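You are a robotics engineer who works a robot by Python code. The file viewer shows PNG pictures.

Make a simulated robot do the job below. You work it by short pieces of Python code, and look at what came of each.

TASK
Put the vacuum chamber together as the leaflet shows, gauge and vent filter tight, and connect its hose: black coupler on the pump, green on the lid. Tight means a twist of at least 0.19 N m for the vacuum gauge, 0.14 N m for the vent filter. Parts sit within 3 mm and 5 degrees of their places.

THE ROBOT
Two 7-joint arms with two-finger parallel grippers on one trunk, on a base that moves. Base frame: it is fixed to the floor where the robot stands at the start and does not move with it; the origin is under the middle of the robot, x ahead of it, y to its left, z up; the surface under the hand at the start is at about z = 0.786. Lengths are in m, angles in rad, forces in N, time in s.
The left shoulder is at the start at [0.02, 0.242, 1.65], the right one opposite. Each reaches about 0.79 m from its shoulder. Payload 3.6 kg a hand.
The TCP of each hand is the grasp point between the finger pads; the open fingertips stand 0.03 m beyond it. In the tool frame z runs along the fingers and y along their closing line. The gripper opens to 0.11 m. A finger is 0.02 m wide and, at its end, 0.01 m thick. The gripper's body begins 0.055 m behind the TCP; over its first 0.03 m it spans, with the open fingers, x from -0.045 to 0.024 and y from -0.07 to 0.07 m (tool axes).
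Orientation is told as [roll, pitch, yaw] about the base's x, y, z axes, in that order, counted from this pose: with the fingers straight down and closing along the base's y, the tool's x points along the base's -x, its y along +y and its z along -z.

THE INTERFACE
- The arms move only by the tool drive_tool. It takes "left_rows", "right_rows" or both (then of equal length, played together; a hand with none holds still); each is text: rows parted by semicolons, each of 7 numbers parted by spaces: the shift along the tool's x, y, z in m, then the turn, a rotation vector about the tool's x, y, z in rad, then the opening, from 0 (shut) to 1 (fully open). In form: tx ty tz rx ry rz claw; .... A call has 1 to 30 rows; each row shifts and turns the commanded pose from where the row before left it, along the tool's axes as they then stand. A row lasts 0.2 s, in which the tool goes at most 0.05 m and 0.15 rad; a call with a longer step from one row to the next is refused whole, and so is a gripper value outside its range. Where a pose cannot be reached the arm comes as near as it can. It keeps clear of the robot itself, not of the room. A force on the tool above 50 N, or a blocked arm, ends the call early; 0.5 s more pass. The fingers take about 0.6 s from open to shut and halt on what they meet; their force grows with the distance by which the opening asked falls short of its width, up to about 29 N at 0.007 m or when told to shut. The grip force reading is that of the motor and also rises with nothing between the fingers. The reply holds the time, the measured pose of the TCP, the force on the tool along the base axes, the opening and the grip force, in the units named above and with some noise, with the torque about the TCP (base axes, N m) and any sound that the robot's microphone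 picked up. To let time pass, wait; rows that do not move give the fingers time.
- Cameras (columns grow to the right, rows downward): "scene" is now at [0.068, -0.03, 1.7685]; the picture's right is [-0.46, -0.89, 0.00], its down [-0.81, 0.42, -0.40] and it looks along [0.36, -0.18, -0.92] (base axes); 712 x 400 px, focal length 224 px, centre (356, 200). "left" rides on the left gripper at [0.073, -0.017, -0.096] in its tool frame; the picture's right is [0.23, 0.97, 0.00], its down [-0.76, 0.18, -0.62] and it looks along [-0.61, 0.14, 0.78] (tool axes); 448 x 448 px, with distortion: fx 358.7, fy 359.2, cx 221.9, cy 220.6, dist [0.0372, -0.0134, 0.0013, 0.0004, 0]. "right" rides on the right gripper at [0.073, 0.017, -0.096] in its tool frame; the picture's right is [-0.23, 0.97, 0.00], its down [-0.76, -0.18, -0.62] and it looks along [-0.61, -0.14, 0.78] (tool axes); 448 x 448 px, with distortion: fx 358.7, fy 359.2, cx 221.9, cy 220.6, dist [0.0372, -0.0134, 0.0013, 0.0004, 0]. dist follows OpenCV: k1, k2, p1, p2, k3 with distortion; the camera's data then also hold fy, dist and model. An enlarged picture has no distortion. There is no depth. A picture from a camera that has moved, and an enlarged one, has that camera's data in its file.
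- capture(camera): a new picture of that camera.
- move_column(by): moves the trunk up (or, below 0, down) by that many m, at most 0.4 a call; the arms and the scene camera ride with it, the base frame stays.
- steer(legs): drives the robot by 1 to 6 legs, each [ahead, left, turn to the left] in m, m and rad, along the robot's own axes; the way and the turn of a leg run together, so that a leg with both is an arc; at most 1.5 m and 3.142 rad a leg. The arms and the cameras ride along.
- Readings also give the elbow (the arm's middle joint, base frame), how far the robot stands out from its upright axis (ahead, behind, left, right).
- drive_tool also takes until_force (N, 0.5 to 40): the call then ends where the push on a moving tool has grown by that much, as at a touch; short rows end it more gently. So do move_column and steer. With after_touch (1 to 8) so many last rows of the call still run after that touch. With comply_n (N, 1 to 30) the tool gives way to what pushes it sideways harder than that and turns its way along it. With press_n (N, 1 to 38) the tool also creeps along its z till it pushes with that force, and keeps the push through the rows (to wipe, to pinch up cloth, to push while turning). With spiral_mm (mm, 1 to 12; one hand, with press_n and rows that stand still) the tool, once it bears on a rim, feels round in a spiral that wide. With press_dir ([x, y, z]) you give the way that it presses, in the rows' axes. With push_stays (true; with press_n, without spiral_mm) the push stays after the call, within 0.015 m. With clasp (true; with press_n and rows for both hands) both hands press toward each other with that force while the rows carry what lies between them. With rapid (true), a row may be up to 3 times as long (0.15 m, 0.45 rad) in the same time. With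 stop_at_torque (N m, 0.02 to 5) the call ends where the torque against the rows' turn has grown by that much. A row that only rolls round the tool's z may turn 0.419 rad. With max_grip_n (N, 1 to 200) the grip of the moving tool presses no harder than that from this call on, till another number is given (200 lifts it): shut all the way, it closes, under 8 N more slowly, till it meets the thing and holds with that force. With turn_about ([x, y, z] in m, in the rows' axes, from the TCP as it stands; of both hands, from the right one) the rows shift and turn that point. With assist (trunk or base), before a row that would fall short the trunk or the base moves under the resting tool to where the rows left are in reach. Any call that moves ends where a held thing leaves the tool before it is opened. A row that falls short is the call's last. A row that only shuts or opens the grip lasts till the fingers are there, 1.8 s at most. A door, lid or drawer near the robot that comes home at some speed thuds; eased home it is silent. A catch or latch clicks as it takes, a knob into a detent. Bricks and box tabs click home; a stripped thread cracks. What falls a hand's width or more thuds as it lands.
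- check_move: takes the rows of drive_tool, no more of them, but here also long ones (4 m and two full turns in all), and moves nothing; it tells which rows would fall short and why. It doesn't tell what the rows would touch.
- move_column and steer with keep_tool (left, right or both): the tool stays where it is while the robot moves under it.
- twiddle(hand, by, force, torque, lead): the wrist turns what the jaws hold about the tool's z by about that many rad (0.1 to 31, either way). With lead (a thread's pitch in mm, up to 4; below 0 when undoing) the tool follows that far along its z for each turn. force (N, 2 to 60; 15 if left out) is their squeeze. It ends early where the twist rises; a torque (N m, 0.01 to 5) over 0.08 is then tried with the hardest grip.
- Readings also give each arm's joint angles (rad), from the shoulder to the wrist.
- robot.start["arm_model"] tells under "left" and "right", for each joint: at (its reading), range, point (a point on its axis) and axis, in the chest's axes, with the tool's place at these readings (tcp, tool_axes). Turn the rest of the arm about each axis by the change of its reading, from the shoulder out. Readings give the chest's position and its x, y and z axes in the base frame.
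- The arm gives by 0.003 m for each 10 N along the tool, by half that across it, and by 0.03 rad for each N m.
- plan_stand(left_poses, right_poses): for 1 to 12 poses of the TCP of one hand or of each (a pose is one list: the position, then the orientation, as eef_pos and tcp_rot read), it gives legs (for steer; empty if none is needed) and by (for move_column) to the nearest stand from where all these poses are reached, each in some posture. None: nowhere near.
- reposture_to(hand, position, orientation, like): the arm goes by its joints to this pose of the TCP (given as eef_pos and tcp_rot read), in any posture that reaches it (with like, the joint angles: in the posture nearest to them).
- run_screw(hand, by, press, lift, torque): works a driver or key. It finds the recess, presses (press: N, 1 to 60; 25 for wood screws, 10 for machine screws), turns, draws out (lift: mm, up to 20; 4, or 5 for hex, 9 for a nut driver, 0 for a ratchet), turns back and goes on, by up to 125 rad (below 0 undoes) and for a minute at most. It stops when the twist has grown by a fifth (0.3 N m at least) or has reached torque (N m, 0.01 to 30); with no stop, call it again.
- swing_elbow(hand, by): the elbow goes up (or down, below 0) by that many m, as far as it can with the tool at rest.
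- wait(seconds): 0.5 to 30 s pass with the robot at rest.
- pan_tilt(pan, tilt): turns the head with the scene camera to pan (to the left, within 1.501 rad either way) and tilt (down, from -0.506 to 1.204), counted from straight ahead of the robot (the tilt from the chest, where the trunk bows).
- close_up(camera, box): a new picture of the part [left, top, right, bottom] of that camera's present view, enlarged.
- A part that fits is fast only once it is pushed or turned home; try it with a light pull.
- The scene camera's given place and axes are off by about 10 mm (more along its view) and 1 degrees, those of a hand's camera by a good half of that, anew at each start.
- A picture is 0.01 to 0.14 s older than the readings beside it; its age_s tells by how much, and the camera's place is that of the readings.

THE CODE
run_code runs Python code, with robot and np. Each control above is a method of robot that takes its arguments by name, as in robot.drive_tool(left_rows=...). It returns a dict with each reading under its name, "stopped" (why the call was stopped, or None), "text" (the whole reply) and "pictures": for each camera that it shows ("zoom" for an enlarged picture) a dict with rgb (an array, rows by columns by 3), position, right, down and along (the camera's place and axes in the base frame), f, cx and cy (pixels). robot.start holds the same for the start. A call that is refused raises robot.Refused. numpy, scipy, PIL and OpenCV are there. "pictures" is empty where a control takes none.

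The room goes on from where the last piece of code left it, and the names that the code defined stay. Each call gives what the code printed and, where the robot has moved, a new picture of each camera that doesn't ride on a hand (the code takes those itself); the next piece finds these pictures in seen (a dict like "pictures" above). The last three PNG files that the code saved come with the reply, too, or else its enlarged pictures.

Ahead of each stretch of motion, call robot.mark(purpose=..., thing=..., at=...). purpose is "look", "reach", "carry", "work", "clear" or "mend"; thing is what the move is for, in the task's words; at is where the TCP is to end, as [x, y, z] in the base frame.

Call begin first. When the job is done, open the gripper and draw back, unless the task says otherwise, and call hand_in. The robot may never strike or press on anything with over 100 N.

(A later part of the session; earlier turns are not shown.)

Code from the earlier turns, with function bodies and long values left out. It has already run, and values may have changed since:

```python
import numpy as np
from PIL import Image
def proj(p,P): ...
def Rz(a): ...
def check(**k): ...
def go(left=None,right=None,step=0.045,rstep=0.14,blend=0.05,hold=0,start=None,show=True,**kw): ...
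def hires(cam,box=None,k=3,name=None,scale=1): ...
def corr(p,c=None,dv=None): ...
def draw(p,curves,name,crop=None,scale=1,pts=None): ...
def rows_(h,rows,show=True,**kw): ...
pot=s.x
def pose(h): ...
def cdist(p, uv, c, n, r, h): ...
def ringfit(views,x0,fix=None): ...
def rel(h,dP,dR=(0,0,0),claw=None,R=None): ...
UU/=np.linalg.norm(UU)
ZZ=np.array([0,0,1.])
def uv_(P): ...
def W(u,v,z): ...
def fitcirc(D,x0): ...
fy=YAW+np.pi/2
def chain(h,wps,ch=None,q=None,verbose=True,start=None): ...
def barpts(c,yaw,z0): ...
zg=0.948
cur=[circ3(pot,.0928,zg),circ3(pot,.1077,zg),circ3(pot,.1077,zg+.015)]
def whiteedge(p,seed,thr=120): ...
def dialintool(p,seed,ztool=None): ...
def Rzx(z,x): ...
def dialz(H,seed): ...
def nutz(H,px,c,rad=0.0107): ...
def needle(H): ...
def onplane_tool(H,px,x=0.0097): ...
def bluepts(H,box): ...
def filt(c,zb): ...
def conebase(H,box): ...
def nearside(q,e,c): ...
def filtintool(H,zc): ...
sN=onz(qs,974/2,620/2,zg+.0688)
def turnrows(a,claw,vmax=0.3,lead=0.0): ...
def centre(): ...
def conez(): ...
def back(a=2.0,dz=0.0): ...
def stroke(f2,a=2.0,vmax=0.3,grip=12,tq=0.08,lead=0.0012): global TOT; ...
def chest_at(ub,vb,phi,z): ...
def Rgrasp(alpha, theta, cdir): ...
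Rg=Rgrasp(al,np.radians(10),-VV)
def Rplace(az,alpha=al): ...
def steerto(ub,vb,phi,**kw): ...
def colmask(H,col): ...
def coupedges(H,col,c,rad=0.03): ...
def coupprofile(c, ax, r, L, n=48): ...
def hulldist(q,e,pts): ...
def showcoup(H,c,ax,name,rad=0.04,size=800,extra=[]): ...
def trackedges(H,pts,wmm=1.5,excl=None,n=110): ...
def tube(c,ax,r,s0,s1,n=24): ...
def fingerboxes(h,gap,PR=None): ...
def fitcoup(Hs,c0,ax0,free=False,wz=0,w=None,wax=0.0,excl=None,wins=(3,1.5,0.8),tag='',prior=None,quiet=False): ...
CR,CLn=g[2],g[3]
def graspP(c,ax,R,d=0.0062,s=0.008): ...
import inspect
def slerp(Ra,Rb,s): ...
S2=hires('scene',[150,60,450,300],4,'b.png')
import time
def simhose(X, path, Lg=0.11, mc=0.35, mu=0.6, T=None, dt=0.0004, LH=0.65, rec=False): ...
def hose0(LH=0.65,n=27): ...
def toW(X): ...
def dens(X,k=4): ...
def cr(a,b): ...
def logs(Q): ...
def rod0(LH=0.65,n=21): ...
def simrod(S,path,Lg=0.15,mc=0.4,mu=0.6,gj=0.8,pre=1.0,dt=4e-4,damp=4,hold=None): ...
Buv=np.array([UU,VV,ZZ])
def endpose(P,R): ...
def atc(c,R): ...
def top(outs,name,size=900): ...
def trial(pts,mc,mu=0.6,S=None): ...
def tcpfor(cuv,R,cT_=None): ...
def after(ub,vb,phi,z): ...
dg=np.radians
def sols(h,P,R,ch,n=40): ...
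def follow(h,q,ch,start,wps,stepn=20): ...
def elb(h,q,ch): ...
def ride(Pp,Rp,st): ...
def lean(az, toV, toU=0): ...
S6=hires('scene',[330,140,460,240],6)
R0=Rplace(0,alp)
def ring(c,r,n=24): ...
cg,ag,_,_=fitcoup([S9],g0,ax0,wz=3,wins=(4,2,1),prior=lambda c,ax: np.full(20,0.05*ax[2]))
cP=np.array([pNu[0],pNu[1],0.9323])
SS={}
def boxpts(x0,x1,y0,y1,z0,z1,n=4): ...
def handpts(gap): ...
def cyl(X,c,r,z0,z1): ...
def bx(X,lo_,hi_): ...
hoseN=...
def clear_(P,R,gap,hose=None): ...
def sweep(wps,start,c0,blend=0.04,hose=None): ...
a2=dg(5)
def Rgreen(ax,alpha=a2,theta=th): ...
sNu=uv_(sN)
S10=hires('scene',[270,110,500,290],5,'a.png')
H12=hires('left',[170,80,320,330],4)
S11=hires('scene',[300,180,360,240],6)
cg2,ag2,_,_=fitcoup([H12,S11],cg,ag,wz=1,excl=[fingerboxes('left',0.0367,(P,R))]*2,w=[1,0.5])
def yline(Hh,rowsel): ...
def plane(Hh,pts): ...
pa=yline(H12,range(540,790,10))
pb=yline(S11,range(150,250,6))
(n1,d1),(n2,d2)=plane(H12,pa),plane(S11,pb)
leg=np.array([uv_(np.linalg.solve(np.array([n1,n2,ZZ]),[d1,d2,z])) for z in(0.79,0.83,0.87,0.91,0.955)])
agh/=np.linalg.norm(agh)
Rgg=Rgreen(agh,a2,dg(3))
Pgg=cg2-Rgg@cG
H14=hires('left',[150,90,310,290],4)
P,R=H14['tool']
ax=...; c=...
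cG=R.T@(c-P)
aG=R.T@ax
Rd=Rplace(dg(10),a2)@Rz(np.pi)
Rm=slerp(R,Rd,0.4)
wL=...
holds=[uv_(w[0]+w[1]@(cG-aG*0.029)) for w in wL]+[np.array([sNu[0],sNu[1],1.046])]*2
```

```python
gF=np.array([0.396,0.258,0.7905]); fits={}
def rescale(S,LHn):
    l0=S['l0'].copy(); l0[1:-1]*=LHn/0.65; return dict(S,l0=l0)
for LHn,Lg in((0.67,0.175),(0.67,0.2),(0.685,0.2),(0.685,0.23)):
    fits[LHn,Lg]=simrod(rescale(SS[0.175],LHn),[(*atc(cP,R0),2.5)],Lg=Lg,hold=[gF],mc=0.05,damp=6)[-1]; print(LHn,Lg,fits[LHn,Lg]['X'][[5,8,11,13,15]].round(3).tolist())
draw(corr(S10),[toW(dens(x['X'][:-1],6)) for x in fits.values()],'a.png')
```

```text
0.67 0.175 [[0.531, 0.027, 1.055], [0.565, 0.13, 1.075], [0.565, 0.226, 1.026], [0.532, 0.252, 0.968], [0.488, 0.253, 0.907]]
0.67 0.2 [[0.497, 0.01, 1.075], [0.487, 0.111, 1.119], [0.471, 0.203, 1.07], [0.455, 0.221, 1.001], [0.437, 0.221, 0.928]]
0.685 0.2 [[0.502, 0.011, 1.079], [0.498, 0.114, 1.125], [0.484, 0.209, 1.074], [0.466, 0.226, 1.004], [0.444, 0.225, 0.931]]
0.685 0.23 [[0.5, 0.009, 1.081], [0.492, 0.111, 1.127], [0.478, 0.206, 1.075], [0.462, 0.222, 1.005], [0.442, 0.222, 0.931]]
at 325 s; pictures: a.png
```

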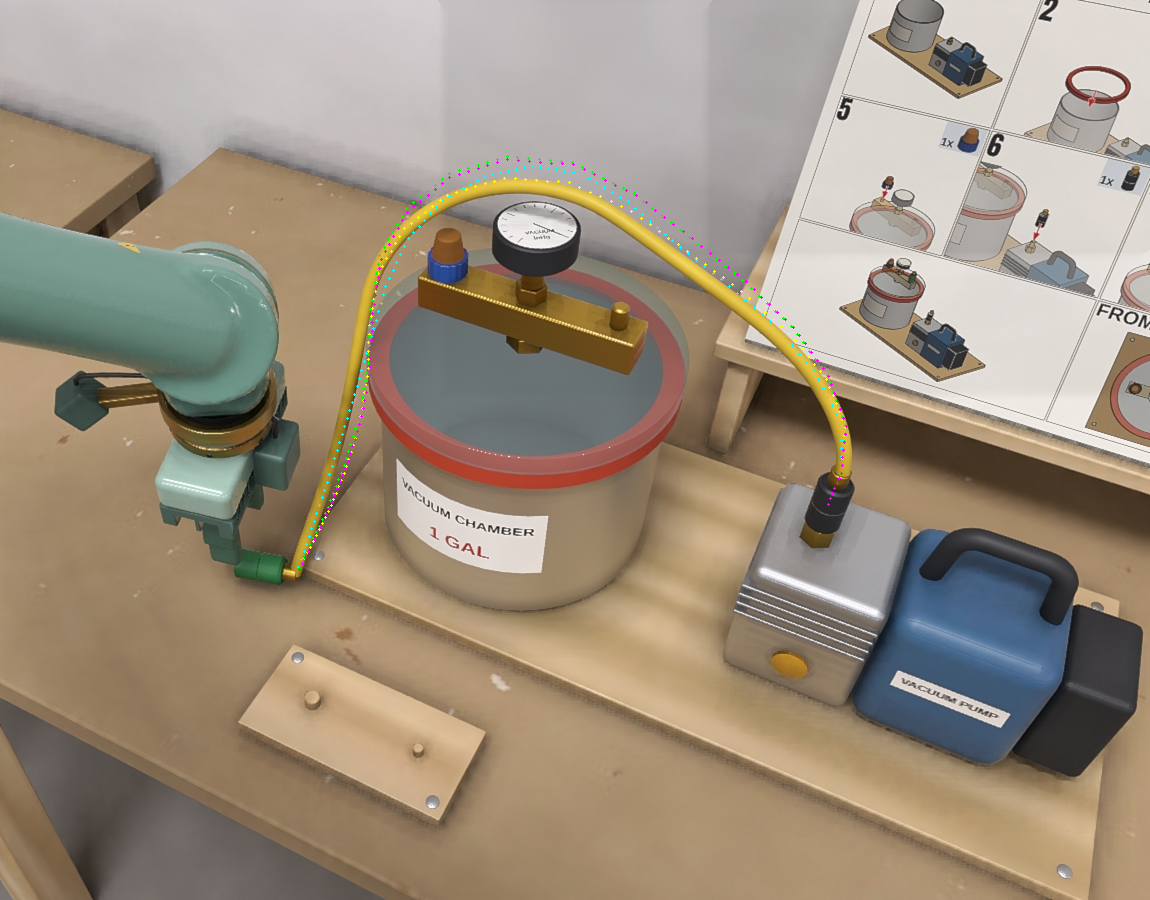

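```python
S0m=rescale(fits[0.67,0.175],0.65*0.665/0.67)
def runpath(pts,Lg,S=None,v=0.17):
    hs=[];Ts=[];p=gF
    for x in pts:
        x=np.array(x,float); n=max(1,int(np.ceil(np.linalg.norm(x-p)/0.035)))
        for i in range(n): hs.append(p+(x-p)*(i+1)/n); Ts.append(max(0.3 if n==1 else 0,np.linalg.norm(x-p)/n/v))
        p=x
    o=simrod(S0m if S is None else S,[(*atc(cP,R0),T) for T in Ts],Lg=Lg,hold=hs,mc=0.05,damp=3)
    cl=[min(cyl(dens(x['X'][:-1],4),(0.529,0.142),0.0265,0.99,1.057),cyl(dens(x['X'][:-1],4),(0.529,0.202),0.012,0.96,1.031))-0.005 for x in o]
    return o,np.array(cl)
end=[[0.528,0.083,1.09],[0.528,0.083,1.046]]
paths={'A':[[0.38,0.27,0.87],[0.36,0.30,1.08],[0.40,0.22,1.22],[0.48,0.08,1.20]]+end,
'B':[[0.37,0.25,0.85],[0.30,0.17,0.95],[0.33,0.08,1.04],[0.43,0.05,1.10]]+end,
'C':[[0.38,0.25,0.86],[0.33,0.22,1.0],[0.36,0.13,1.13],[0.46,0.07,1.15]]+end}
for (k,pts),nm in zip(paths.items(),'abc'):
    for Lg in(0.2,0.175):
        o,cl=runpath(pts,Lg); print(k,Lg,cl.round(3))
    top(o[1::3],nm+'.png',size=700)
```

```text
A 0.2 [ 0.018  0.024  0.028  0.017 -0.013 -0.011 -0.014 -0.013 -0.01  -0.012 -0.017 -0.006  0.004  0.012  0.012  0.006  0.004  0.002  0.009  0.023  0.028
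  0.033  0.036  0.035  0.03   0.031]
A 0.175 [ 0.022  0.038  0.056  0.075  0.056  0.048  0.037  0.036  0.037 -0.004 -0.013 -0.013  0.001 -0.003  0.003  0.001 -0.013 -0.027 -0.017  0.001  0.009
  0.027  0.035  0.033  0.028  0.03 ]
B 0.2 [ 0.014  0.041  0.037  0.013 -0.009  0.002  0.003  0.006  0.012  0.013  0.011  0.006  0.011  0.019  0.029  0.037  0.041  0.036  0.03   0.031]
B 0.175 [ 0.02   0.038  0.052  0.049  0.037  0.022  0.017  0.016  0.015  0.007  0.    -0.001  0.003  0.001 -0.007  0.062  0.044  0.028  0.028  0.03 ]
C 0.2 [ 0.017  0.016  0.027  0.025 -0.005 -0.005  0.006  0.007  0.01   0.001 -0.01  -0.017 -0.024 -0.021 -0.004  0.009  0.025  0.031  0.035  0.036  0.03
  0.031]
C 0.175 [ 0.02   0.032  0.04   0.066  0.061  0.04   0.035  0.035  0.034 -0.007  0.005  0.002 -0.006 -0.009 -0.017  0.002  0.022  0.028  0.031  0.035  0.029
  0.03 ]
at 325 s; pictures: a.png, b.png, c.png
```

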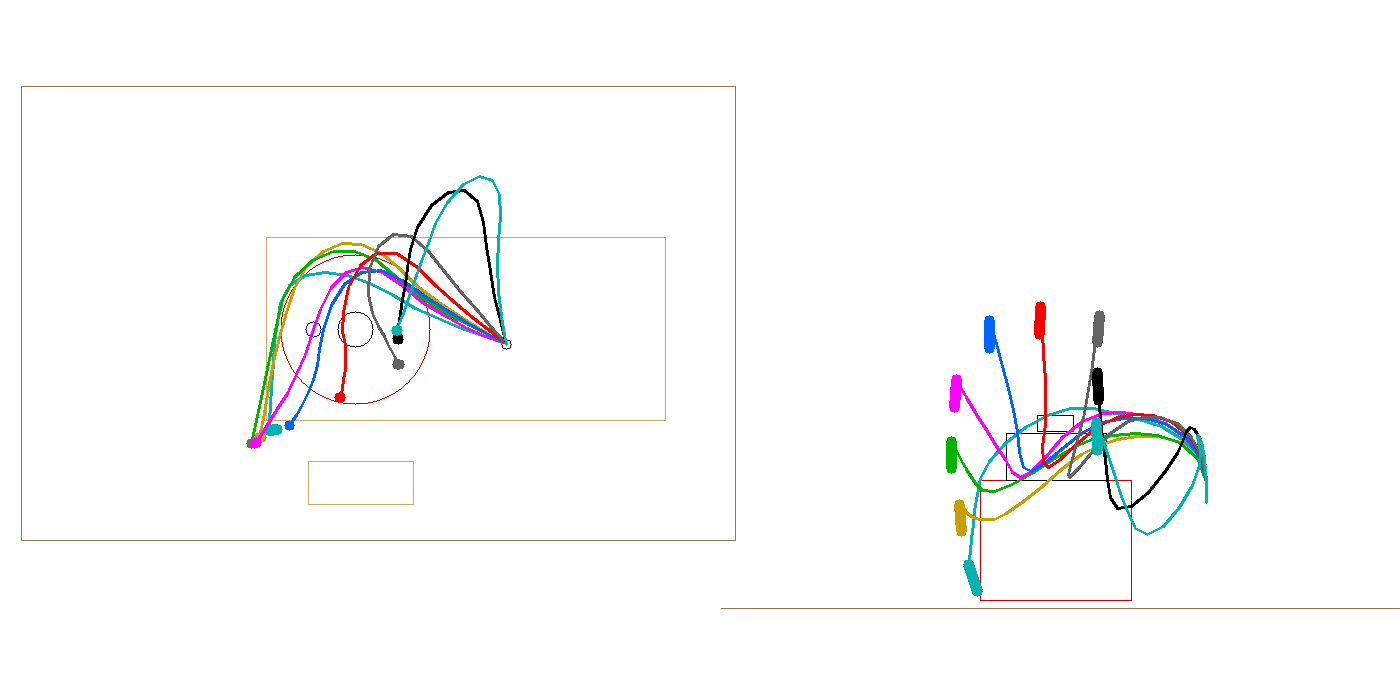

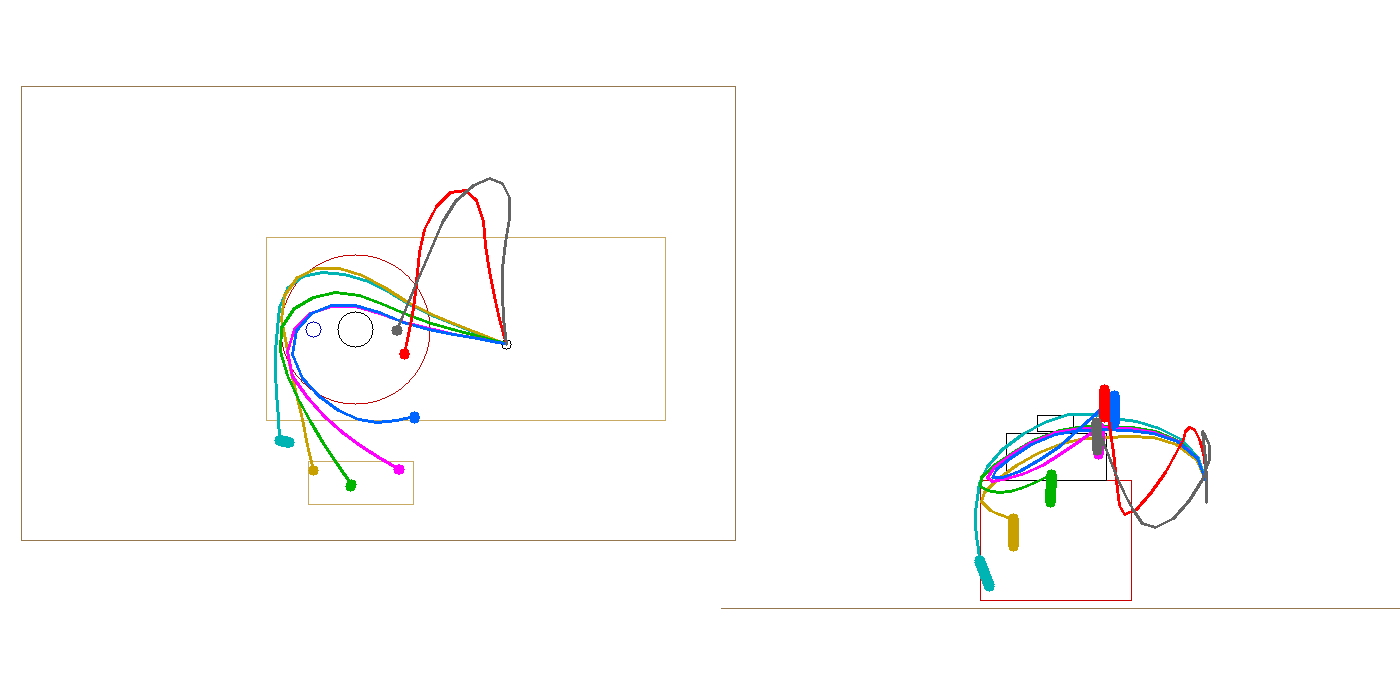

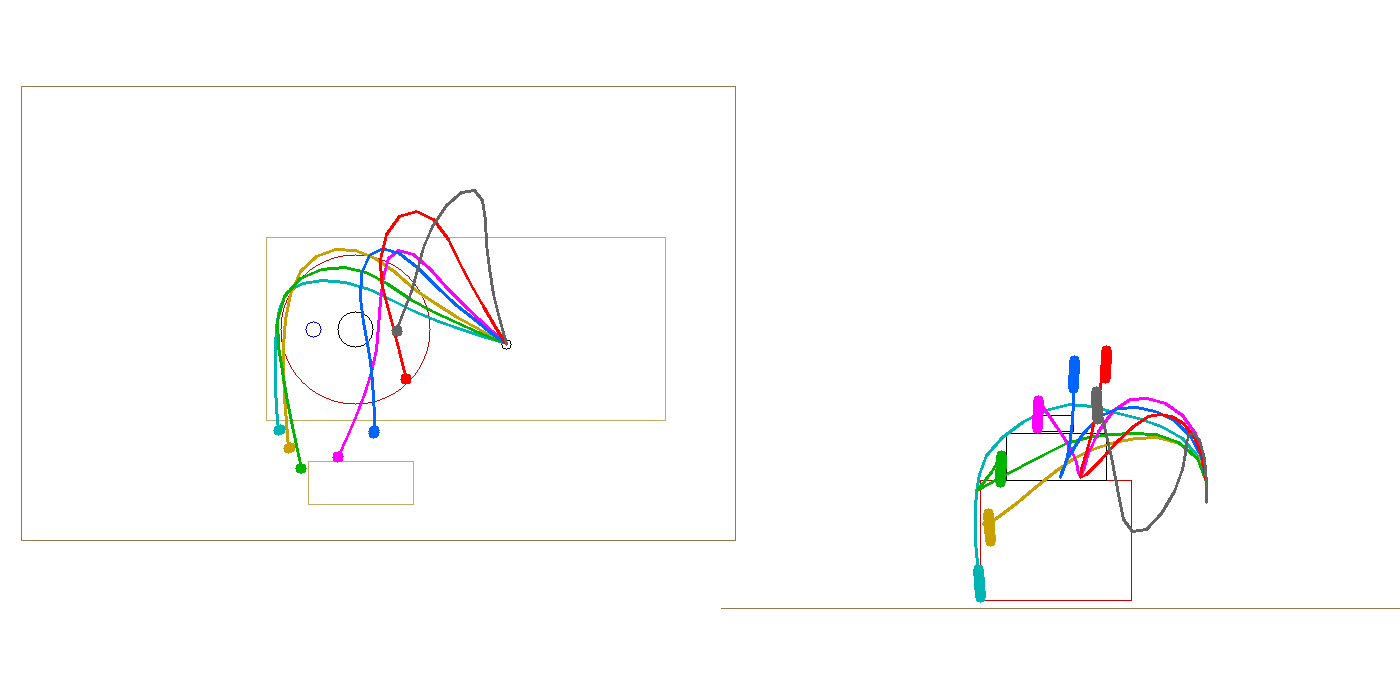

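```python
paths={'D':[[0.40,0.29,0.88],[0.46,0.29,1.08],[0.53,0.19,1.20],[0.54,0.085,1.18]]+end,
'E':[[0.28,0.26,0.82],[0.26,0.14,0.92],[0.36,0.04,1.06]]+end,
'F':[[0.39,0.30,0.88],[0.43,0.31,1.08],[0.50,0.22,1.25],[0.53,0.085,1.22]]+end}
for (k,pts),nm in zip(paths.items(),'abc'):
    for Lg in(0.22,0.19,0.165):
        o,cl=runpath(pts,Lg); print(k,Lg,cl.round(3))
        if Lg==0.19: top(o[1::3],nm+'.png',size=700)
```

```text
D 0.22 [0.016 0.084 0.104 0.102 0.101 0.1   0.098 0.097 0.098 0.091 0.084 0.084 0.088 0.092 0.088 0.083 0.083 0.084 0.071 0.056 0.041 0.032 0.031]
D 0.19 [ 0.024  0.018 -0.01   0.018  0.028  0.023 -0.014  0.002  0.004 -0.003  0.007  0.021  0.024  0.035  0.036  0.037  0.043  0.051  0.046  0.039  0.034
  0.029  0.03 ]
D 0.165 [0.027 0.072 0.088 0.078 0.049 0.043 0.035 0.04  0.044 0.021 0.005 0.019 0.027 0.02  0.011 0.021 0.024 0.032 0.036 0.039 0.037 0.029 0.03 ]
E 0.22 [ 0.034  0.092  0.11   0.107  0.103  0.084  0.056  0.027  0.009  0.001 -0.005 -0.02  -0.027 -0.012  0.001  0.014  0.032  0.04   0.043  0.042  0.041
  0.033  0.032]
E 0.19 [ 0.005  0.022  0.012 -0.001 -0.008 -0.002  0.004 -0.007 -0.013 -0.008 -0.003  0.008  0.013  0.012  0.013  0.008  0.021  0.038  0.042  0.037  0.033
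  0.029  0.03 ]
E 0.165 [ 0.008 -0.005  0.007 -0.004 -0.014 -0.013 -0.013 -0.011 -0.014 -0.008 -0.003 -0.002 -0.002 -0.006 -0.012 -0.011 -0.002  0.004  0.005  0.005 -0.024
  0.026  0.032]
F 0.22 [0.018 0.084 0.1   0.096 0.093 0.094 0.099 0.108 0.12  0.124 0.124 0.117 0.112 0.121 0.136 0.134 0.128 0.121 0.114 0.109 0.092 0.075 0.059 0.041
 0.032 0.031]
F 0.19 [ 0.021  0.012  0.001  0.005  0.013  0.008 -0.005  0.001  0.001 -0.002 -0.004  0.011  0.026  0.03   0.04   0.039  0.038  0.039  0.04   0.046  0.044
  0.04   0.037  0.033  0.029  0.03 ]
F 0.165 [ 0.026  0.068  0.082  0.08   0.052  0.049  0.044  0.059  0.035  0.034  0.01  -0.006 -0.001  0.001  0.008  0.009  0.002  0.002  0.006  0.014  0.018
  0.03   0.038  0.032  0.029  0.03 ]
at 325 s; pictures: a.png, b.png, c.png
```

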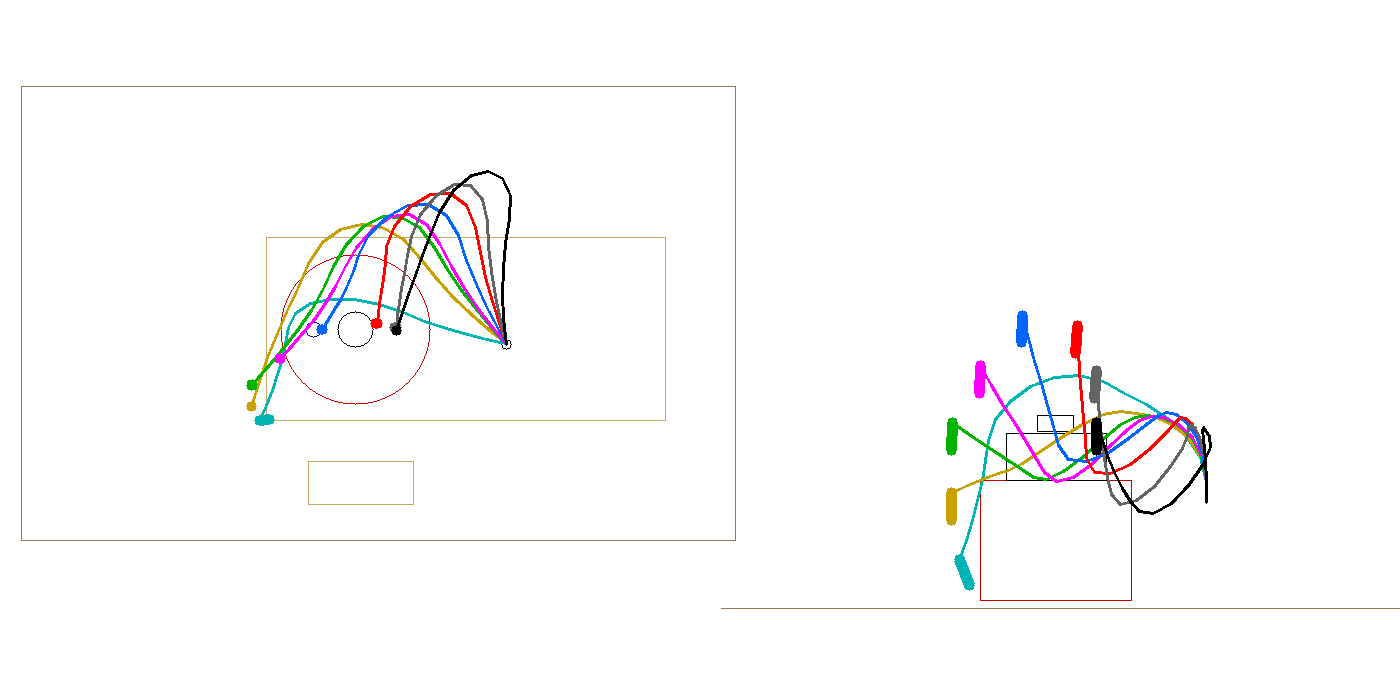

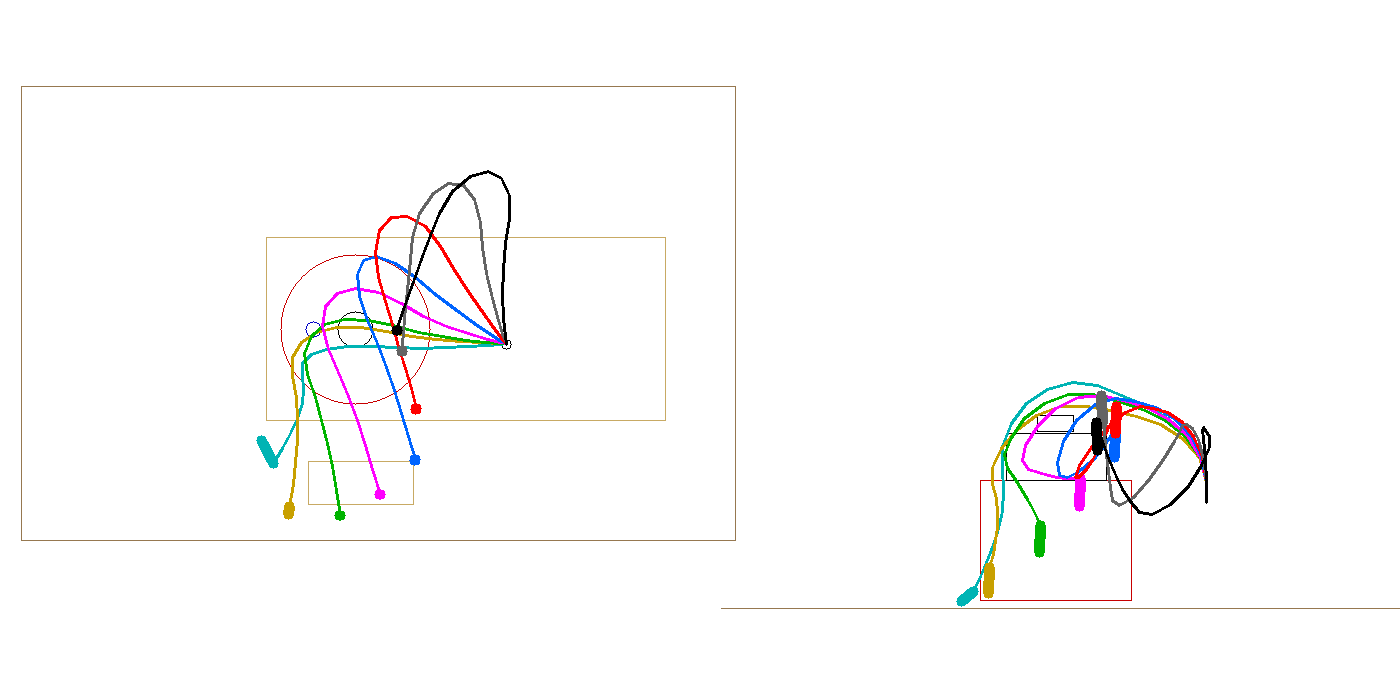

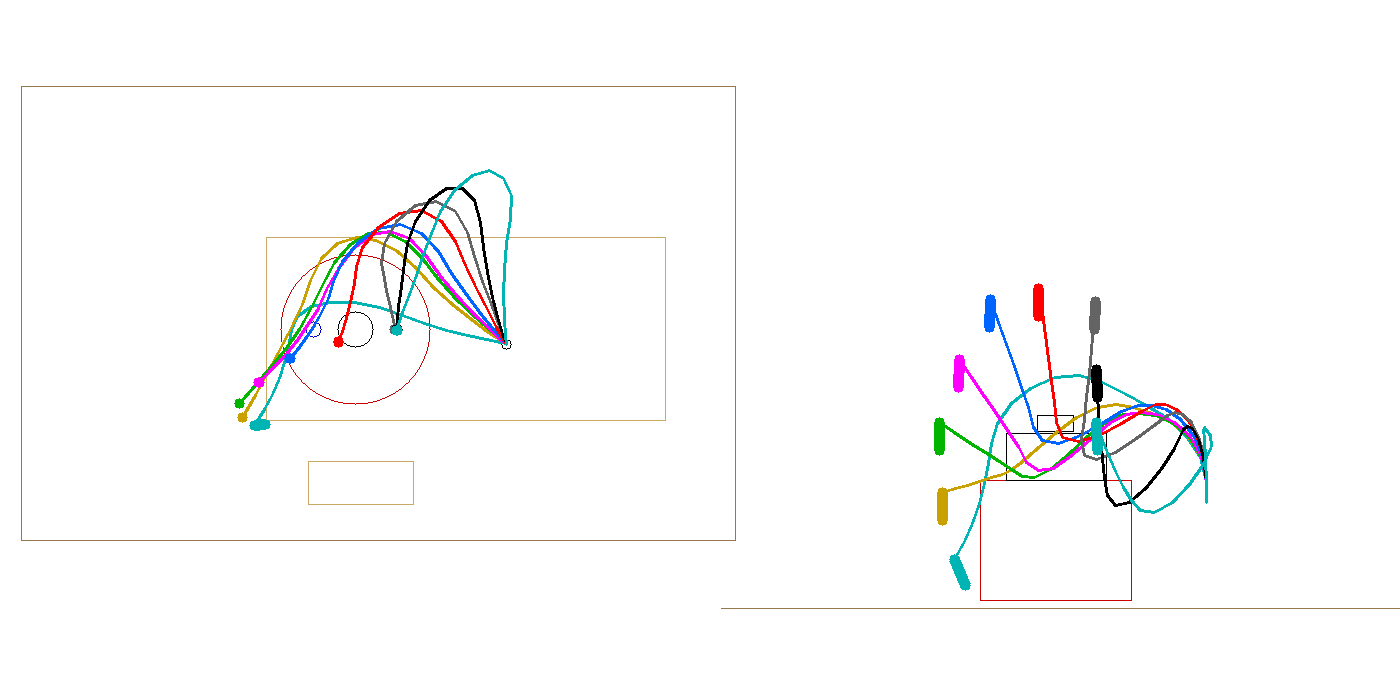

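```python
P,R=pose('left'); aG=np.array([0.9977,0,0.068]); cG=np.array([0.0002,0,0.0215]); a3=np.arctan2(aG[2],aG[0])
Rd=Rplace(dg(10),a3)@Rz(np.pi); print(Buv@(Rd@aG))
fG=cG-aG*0.029
def wp(f,s): Rr_=slerp(R,Rd,s); return (tcpfor(f,Rr_,fG),Rr_,0)
wL=[wp([0.392,0.275,0.86],0.03),wp([0.455,0.30,1.05],0.42),wp([0.55,0.21,1.19],0.78),wp([0.555,0.085,1.17],1),wp([sNu[0],sNu[1],1.10],1)]
chain('left',wL); sweep(wL,(P,R),0,blend=0.04,hose=hoseN[-15:]); check(left=wL,step=0.035,rstep=0.12)
```

```text
[ 0. -0. -1.]
[ 0.99  1.23 -1.54  1.4   1.64 -1.12 -0.44] err 0.0000 elbow uvz [0.144 0.366 1.234] wrist [0.37  0.288 1.07 ]
[ 1.07  1.64 -1.4   1.76  1.49 -0.62 -0.11] err 0.0001 elbow uvz [0.057 0.419 1.311] wrist [0.314 0.346 1.201]
[ 1.17  1.41 -1.29  1.91  0.48 -0.86  1.37] err 0.0002 elbow uvz [0.117 0.393 1.284] wrist [0.344 0.22  1.238]
[ 0.99  0.91 -1.23  1.82  0.08 -1.54  2.08] err 0.0001 elbow uvz [0.199 0.294 1.19 ] wrist [0.347 0.048 1.156]
[ 0.85  0.87 -1.28  1.79 -0.06 -1.57  2.24] err 0.0000 elbow uvz [0.184 0.291 1.161] wrist [0.32  0.046 1.086]
{'pot': (np.float64(0.032), 101), 'gauge': (np.float64(0.012), 101), 'bar': (np.float64(0.061), 101), 'filt': (np.float64(0.072), 59), 'pump': (np.float64(0.101), 101), 'hose': (np.float64(0.079), 101), 'bench': (np.float64(0.0), 0)} 102
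24 rows: every row is in reach
at 325 s; pictures: scene
```

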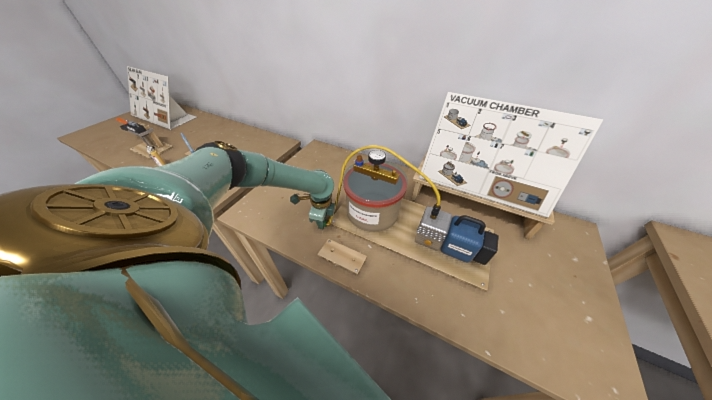

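```python
robot.mark(purpose='carry',thing='green coupler',at=list(map(float,tcpfor([sNu[0],sNu[1],1.018],Rd,cG))))
r=go(left=wL[:3],step=0.033,rstep=0.12,blend=0.04)
S12=hires('scene',[280,70,500,260],5,'a.png'); H15=hires('left',None,2,'b.png')
```

```text
19 rows
t 329.1 stopped: None
  left p [0.5653, 0.0257, 1.1711] rot [0.558, -1.146, -0.968] F [1.4, 0.0, -1.7] M [0.02, -0.02, 0.02] gap 0.0209 gf 28.9 q [1.201, 1.419, -1.325, 1.913, 0.478, -0.855, 1.377]
  >> left joints allow a turn about the tool's z of: [4.538, -1.745]
  err left [0.001  0.0011 0.0016] [-0.0004 -0.0036 -0.0027]
at 329 s; pictures: scene, a.png, b.png
```

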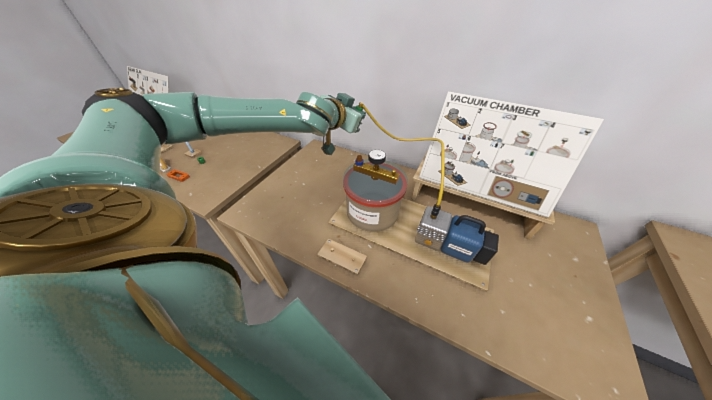

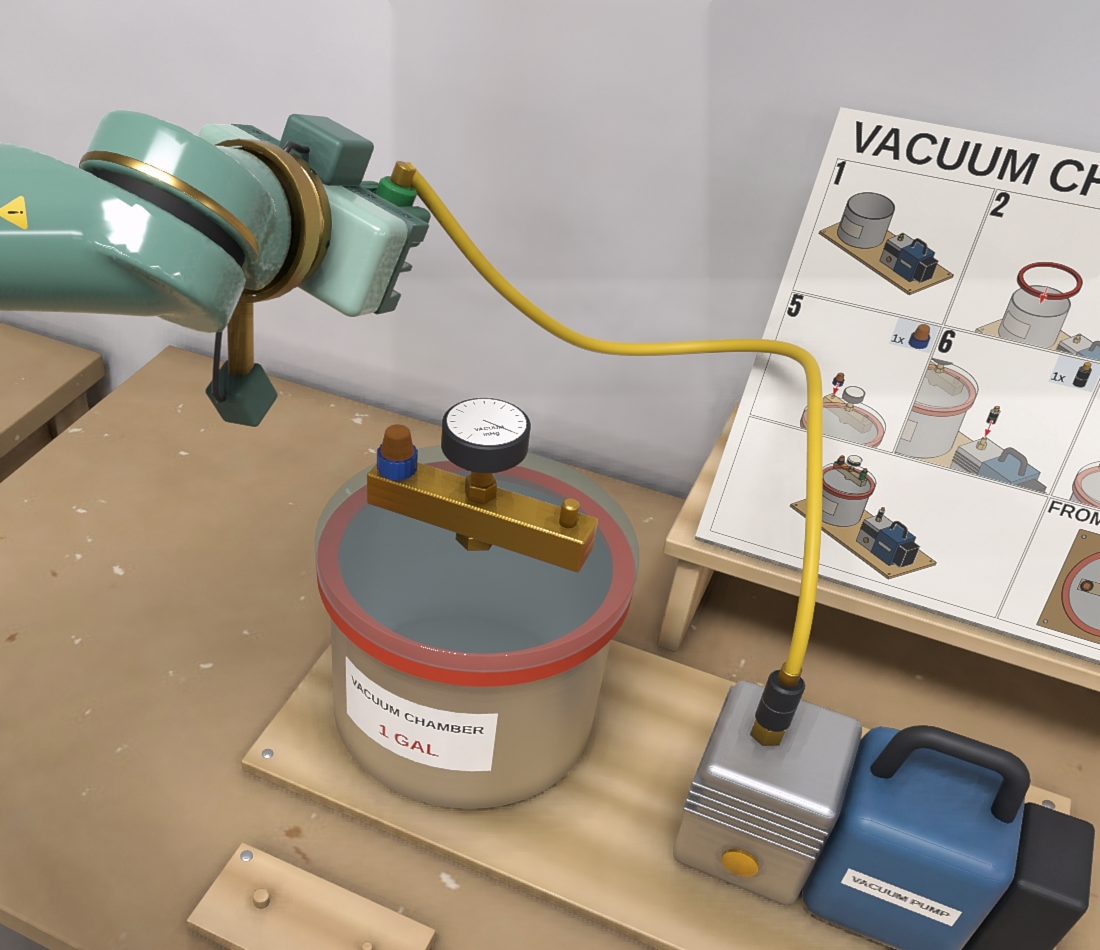

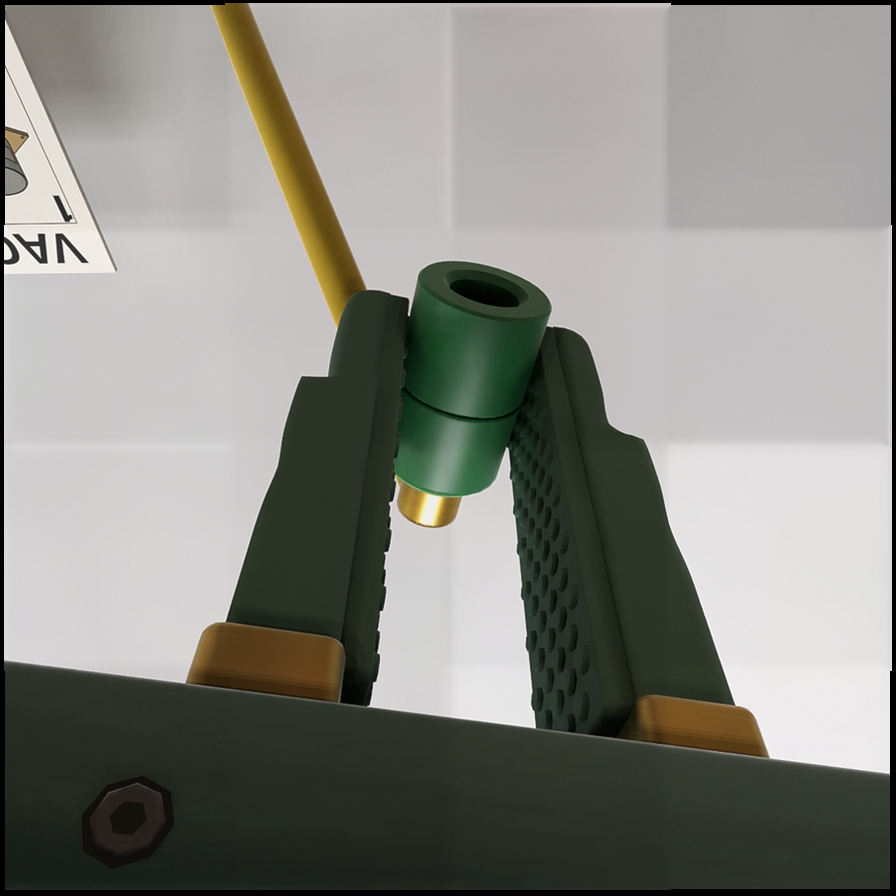

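```python
H16=hires('left',[160,100,310,290],4); P,R=H16['tool']
c,ax,_,_=fitcoup([H16],P+R@cG,R@aG,excl=[fingerboxes('left',0.0207,(P,R))],prior=lambda c,ax: np.r_[np.full(10,(c-P)@R[:,1]),np.full(10,0.02*ax@R[:,1])])
print('tool c',R.T@(c-P),'ax',R.T@ax); showcoup(H16,c,ax,'a.png',rad=0.025,size=700)
S13=hires('scene',[335,140,425,215],6)
def crop(Hh,Pt,curves,rad=0.025,size=450):
    q=corr(Hh); uv=proj(q,Pt)[0]; s=q['f']*rad/((Pt-q['position'])@q['along'])
    draw(q,curves,'tmp.jpg',crop=[max(0,uv[0]-s),max(0,uv[1]-s),uv[0]+s,uv[1]+s],scale=size/2/s); return np.array(Image.open('tmp.jpg').resize((size,size)))
cv_=[ring(sN-ZZ*0.001,0.0053,14),ring(sN-ZZ*0.016,0.0053,14)]
Image.fromarray(np.hstack([crop(Hh,sN-ZZ*0.008,cv_) for Hh in(S13,S6,S2)])).save('b.png')
draw(corr(S13),cur+barpts(pot,fy,zg)[:2],'c.png',scale=2)
```

```text
c [0.5436 0.2179 1.1645] ax [-0.2831  0.2391 -0.9288] r 0.0111 L 0.0349 res 0.00002 [40]
tool c [ 0.0001 -0.      0.0221] ax [ 0.9983 -0.0009  0.0581]
at 329 s; pictures: a.png, b.png, c.png
```

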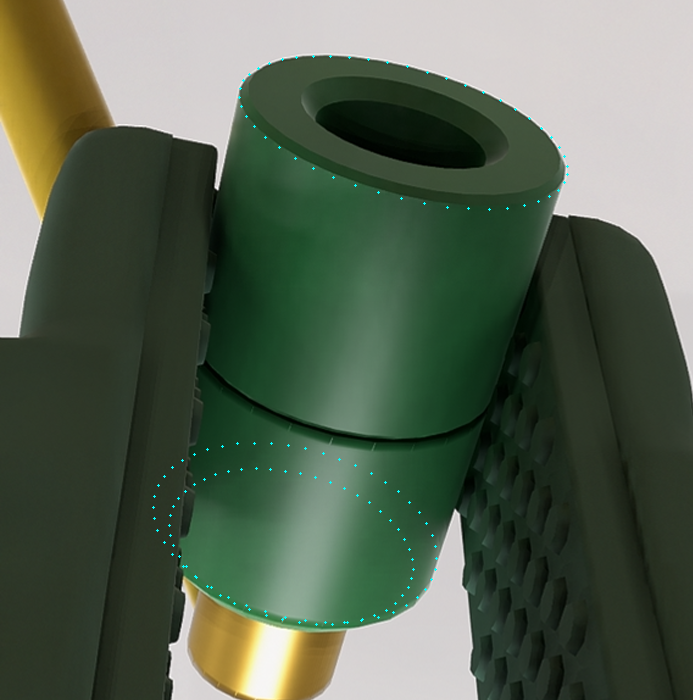

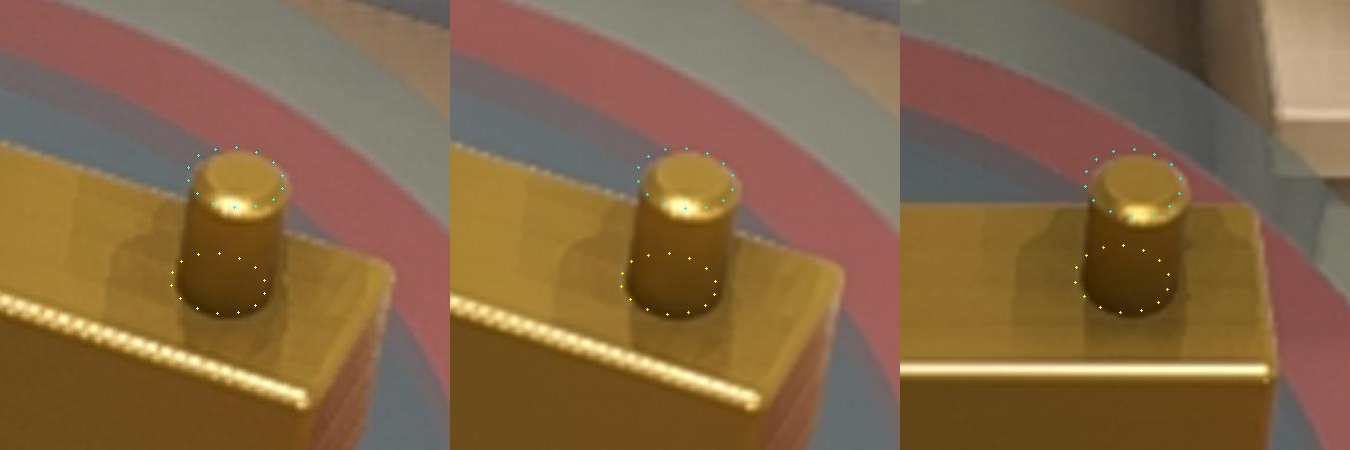

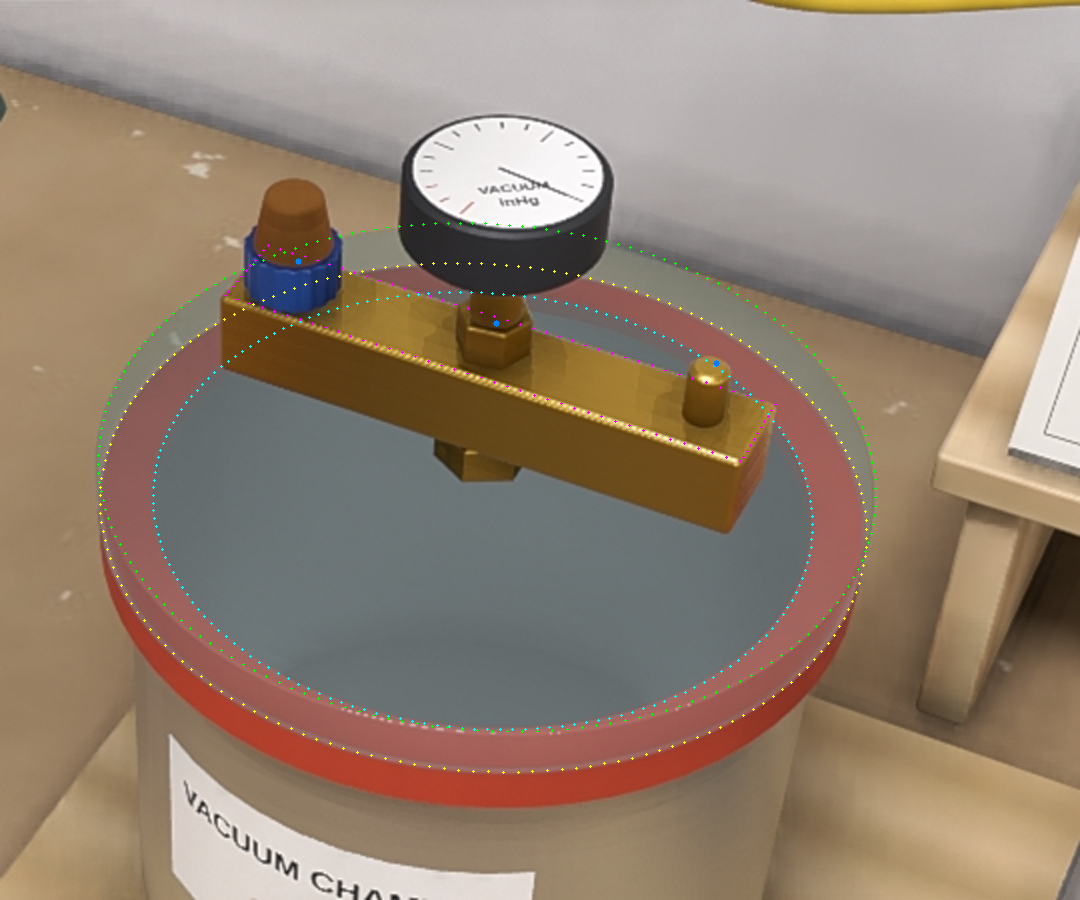

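```python
cG=np.array([0.0001,0,0.0219]); aG=np.array([0.9982,0,0.060]); a3=np.arctan2(aG[2],aG[0]); Rd=Rplace(dg(10),a3)@Rz(np.pi)
nU=np.array([0.5274,0.0823,1.016])
wH=[(tcpfor([0.548,0.09,1.145],Rd,cG),Rd,0),(tcpfor([nU[0],nU[1]-0.002,1.095],Rd,cG),Rd,0),(tcpfor([nU[0],nU[1],nU[2]+0.0175+0.010],Rd,cG),Rd,0)]
sweep(wH,pose('left'),0,blend=0.025,hose=hoseN[-15:])
r=go(left=wH,step=0.026,rstep=0.11,blend=0.025)
time.sleep(0.5)
S14=hires('scene',[330,100,500,240],6,'a.png'); H17=hires('left',None,2,'b.png')
```

```text
{'pot': (np.float64(0.028), 33), 'gauge': (np.float64(0.012), 33), 'bar': (np.float64(0.034), 33), 'filt': (np.float64(0.086), 33), 'pump': (np.float64(0.08), 33), 'hose': (np.float64(0.071), 33), 'bench': (np.float64(0.17), 33)} 34
13 rows
t 332.3 stopped: None
  left p [0.5015, -0.1004, 1.0438] rot [0.037, -1.512, -0.21] F [0.1, 0.6, -0.7] M [0.03, -0.02, 0.0] gap 0.0209 gf 29.4 q [0.819, 0.833, -1.312, 1.709, -0.133, -1.564, 2.299]
  >> left joints allow a turn about the tool's z of: [6.109, -2.094]
  err left [-0.0007  0.0002  0.0003] [ 0.0017 -0.0006  0.0043]
at 332 s; pictures: scene, a.png, b.png
```

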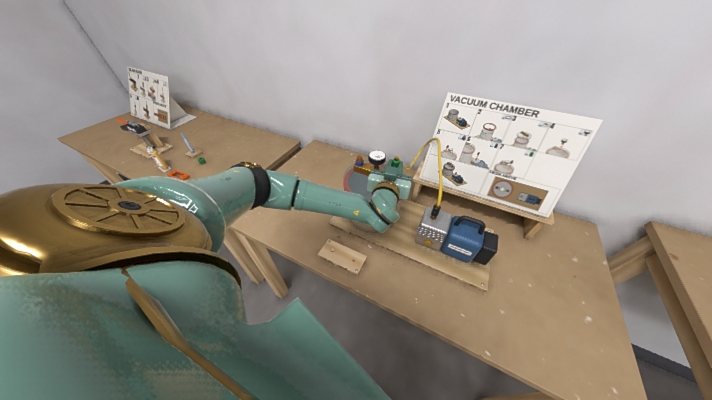

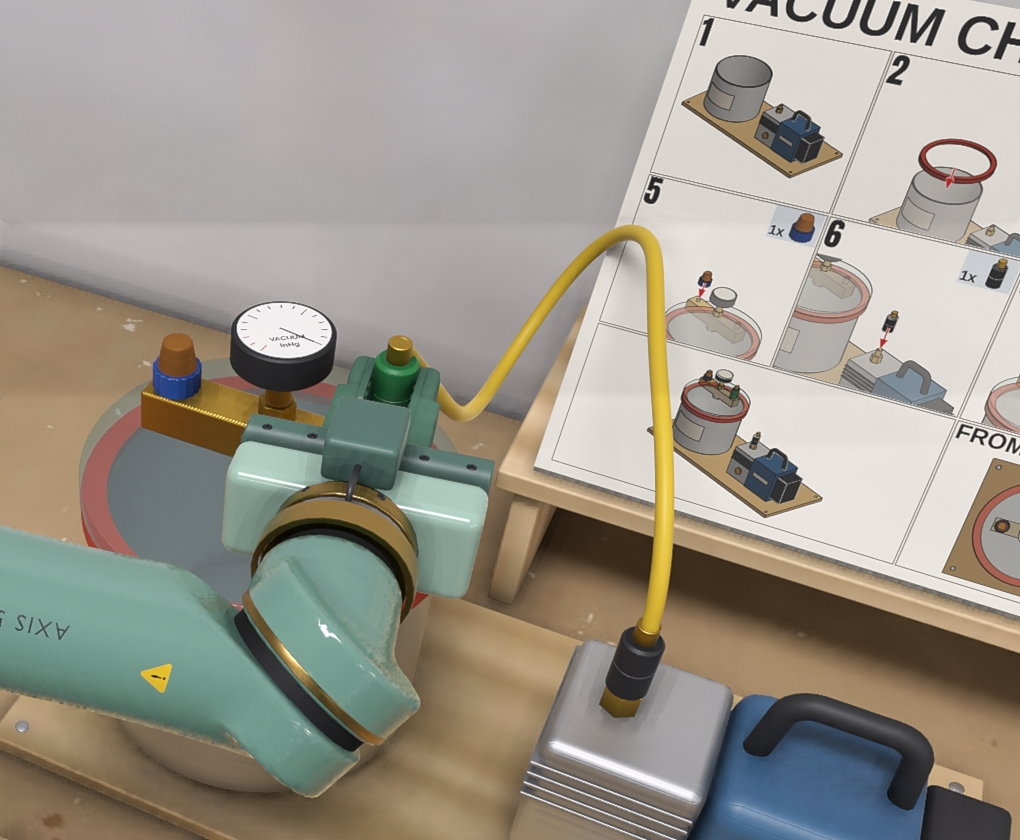

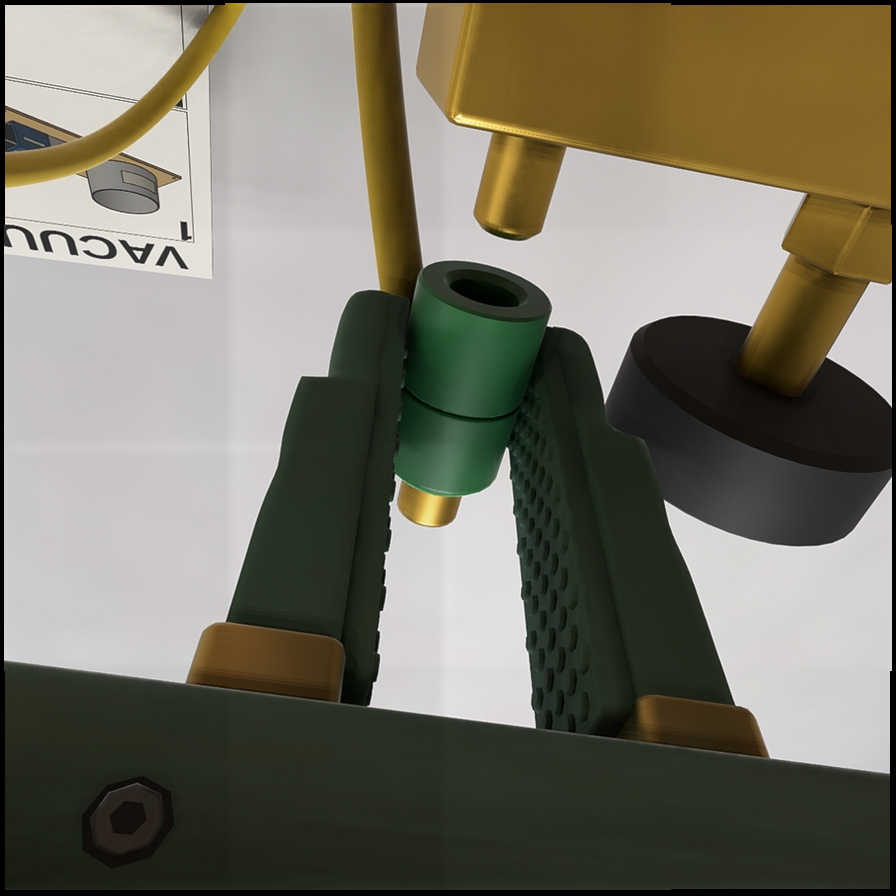

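```python
H18=hires('left',[190,45,300,180],6); P,R=H18['tool']; q=corr(H18)
cc=P+R@cG; axx=R@aG; print('coupler',uv_(cc),uv_(axx))
nW=W(*nU)
def nipple(t,r=0.0053): return np.vstack([ring(t,r-0.0013,28),ring(t-ZZ*0.0013,r,28),ring(t-ZZ*0.0165,r,28)])
op=cc+axx*CLn/2
draw(q,[nipple(nW),coupprofile(cc,axx,CR,CLn),np.array([op+axx*s for s in np.linspace(0,0.028,15)])],'a.png',scale=1.3)
Image.fromarray(np.hstack([crop(Hh,nW-ZZ*0.008,[nipple(nW)[::2]],rad=0.018) for Hh in(S13,S6,S2)])).save('b.png')
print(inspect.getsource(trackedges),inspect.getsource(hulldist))
```

```text
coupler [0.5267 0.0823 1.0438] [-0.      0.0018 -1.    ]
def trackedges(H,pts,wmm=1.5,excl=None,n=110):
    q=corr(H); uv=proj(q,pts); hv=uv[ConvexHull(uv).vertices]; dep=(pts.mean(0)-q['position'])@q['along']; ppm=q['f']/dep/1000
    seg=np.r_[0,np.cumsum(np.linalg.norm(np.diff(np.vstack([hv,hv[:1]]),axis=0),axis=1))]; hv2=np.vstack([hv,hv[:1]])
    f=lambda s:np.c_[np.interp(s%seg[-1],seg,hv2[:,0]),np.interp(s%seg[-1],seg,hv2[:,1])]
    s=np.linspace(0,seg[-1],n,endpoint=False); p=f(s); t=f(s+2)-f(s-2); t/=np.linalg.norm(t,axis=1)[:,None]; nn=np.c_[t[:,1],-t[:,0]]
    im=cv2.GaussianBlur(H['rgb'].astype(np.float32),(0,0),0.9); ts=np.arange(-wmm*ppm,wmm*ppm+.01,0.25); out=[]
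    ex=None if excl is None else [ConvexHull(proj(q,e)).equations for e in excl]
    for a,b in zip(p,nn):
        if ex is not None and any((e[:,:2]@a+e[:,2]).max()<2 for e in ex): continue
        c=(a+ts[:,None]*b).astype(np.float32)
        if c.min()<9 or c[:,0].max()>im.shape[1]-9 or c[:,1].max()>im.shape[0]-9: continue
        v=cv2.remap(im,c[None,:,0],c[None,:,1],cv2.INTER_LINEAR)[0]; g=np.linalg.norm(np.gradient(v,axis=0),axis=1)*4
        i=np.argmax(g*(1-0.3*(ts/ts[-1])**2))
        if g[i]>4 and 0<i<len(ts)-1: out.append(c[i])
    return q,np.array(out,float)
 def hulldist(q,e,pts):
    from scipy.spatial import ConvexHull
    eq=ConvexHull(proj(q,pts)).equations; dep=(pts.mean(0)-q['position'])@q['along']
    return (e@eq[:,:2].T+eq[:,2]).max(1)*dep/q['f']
at 332 s; pictures: a.png, b.png
```

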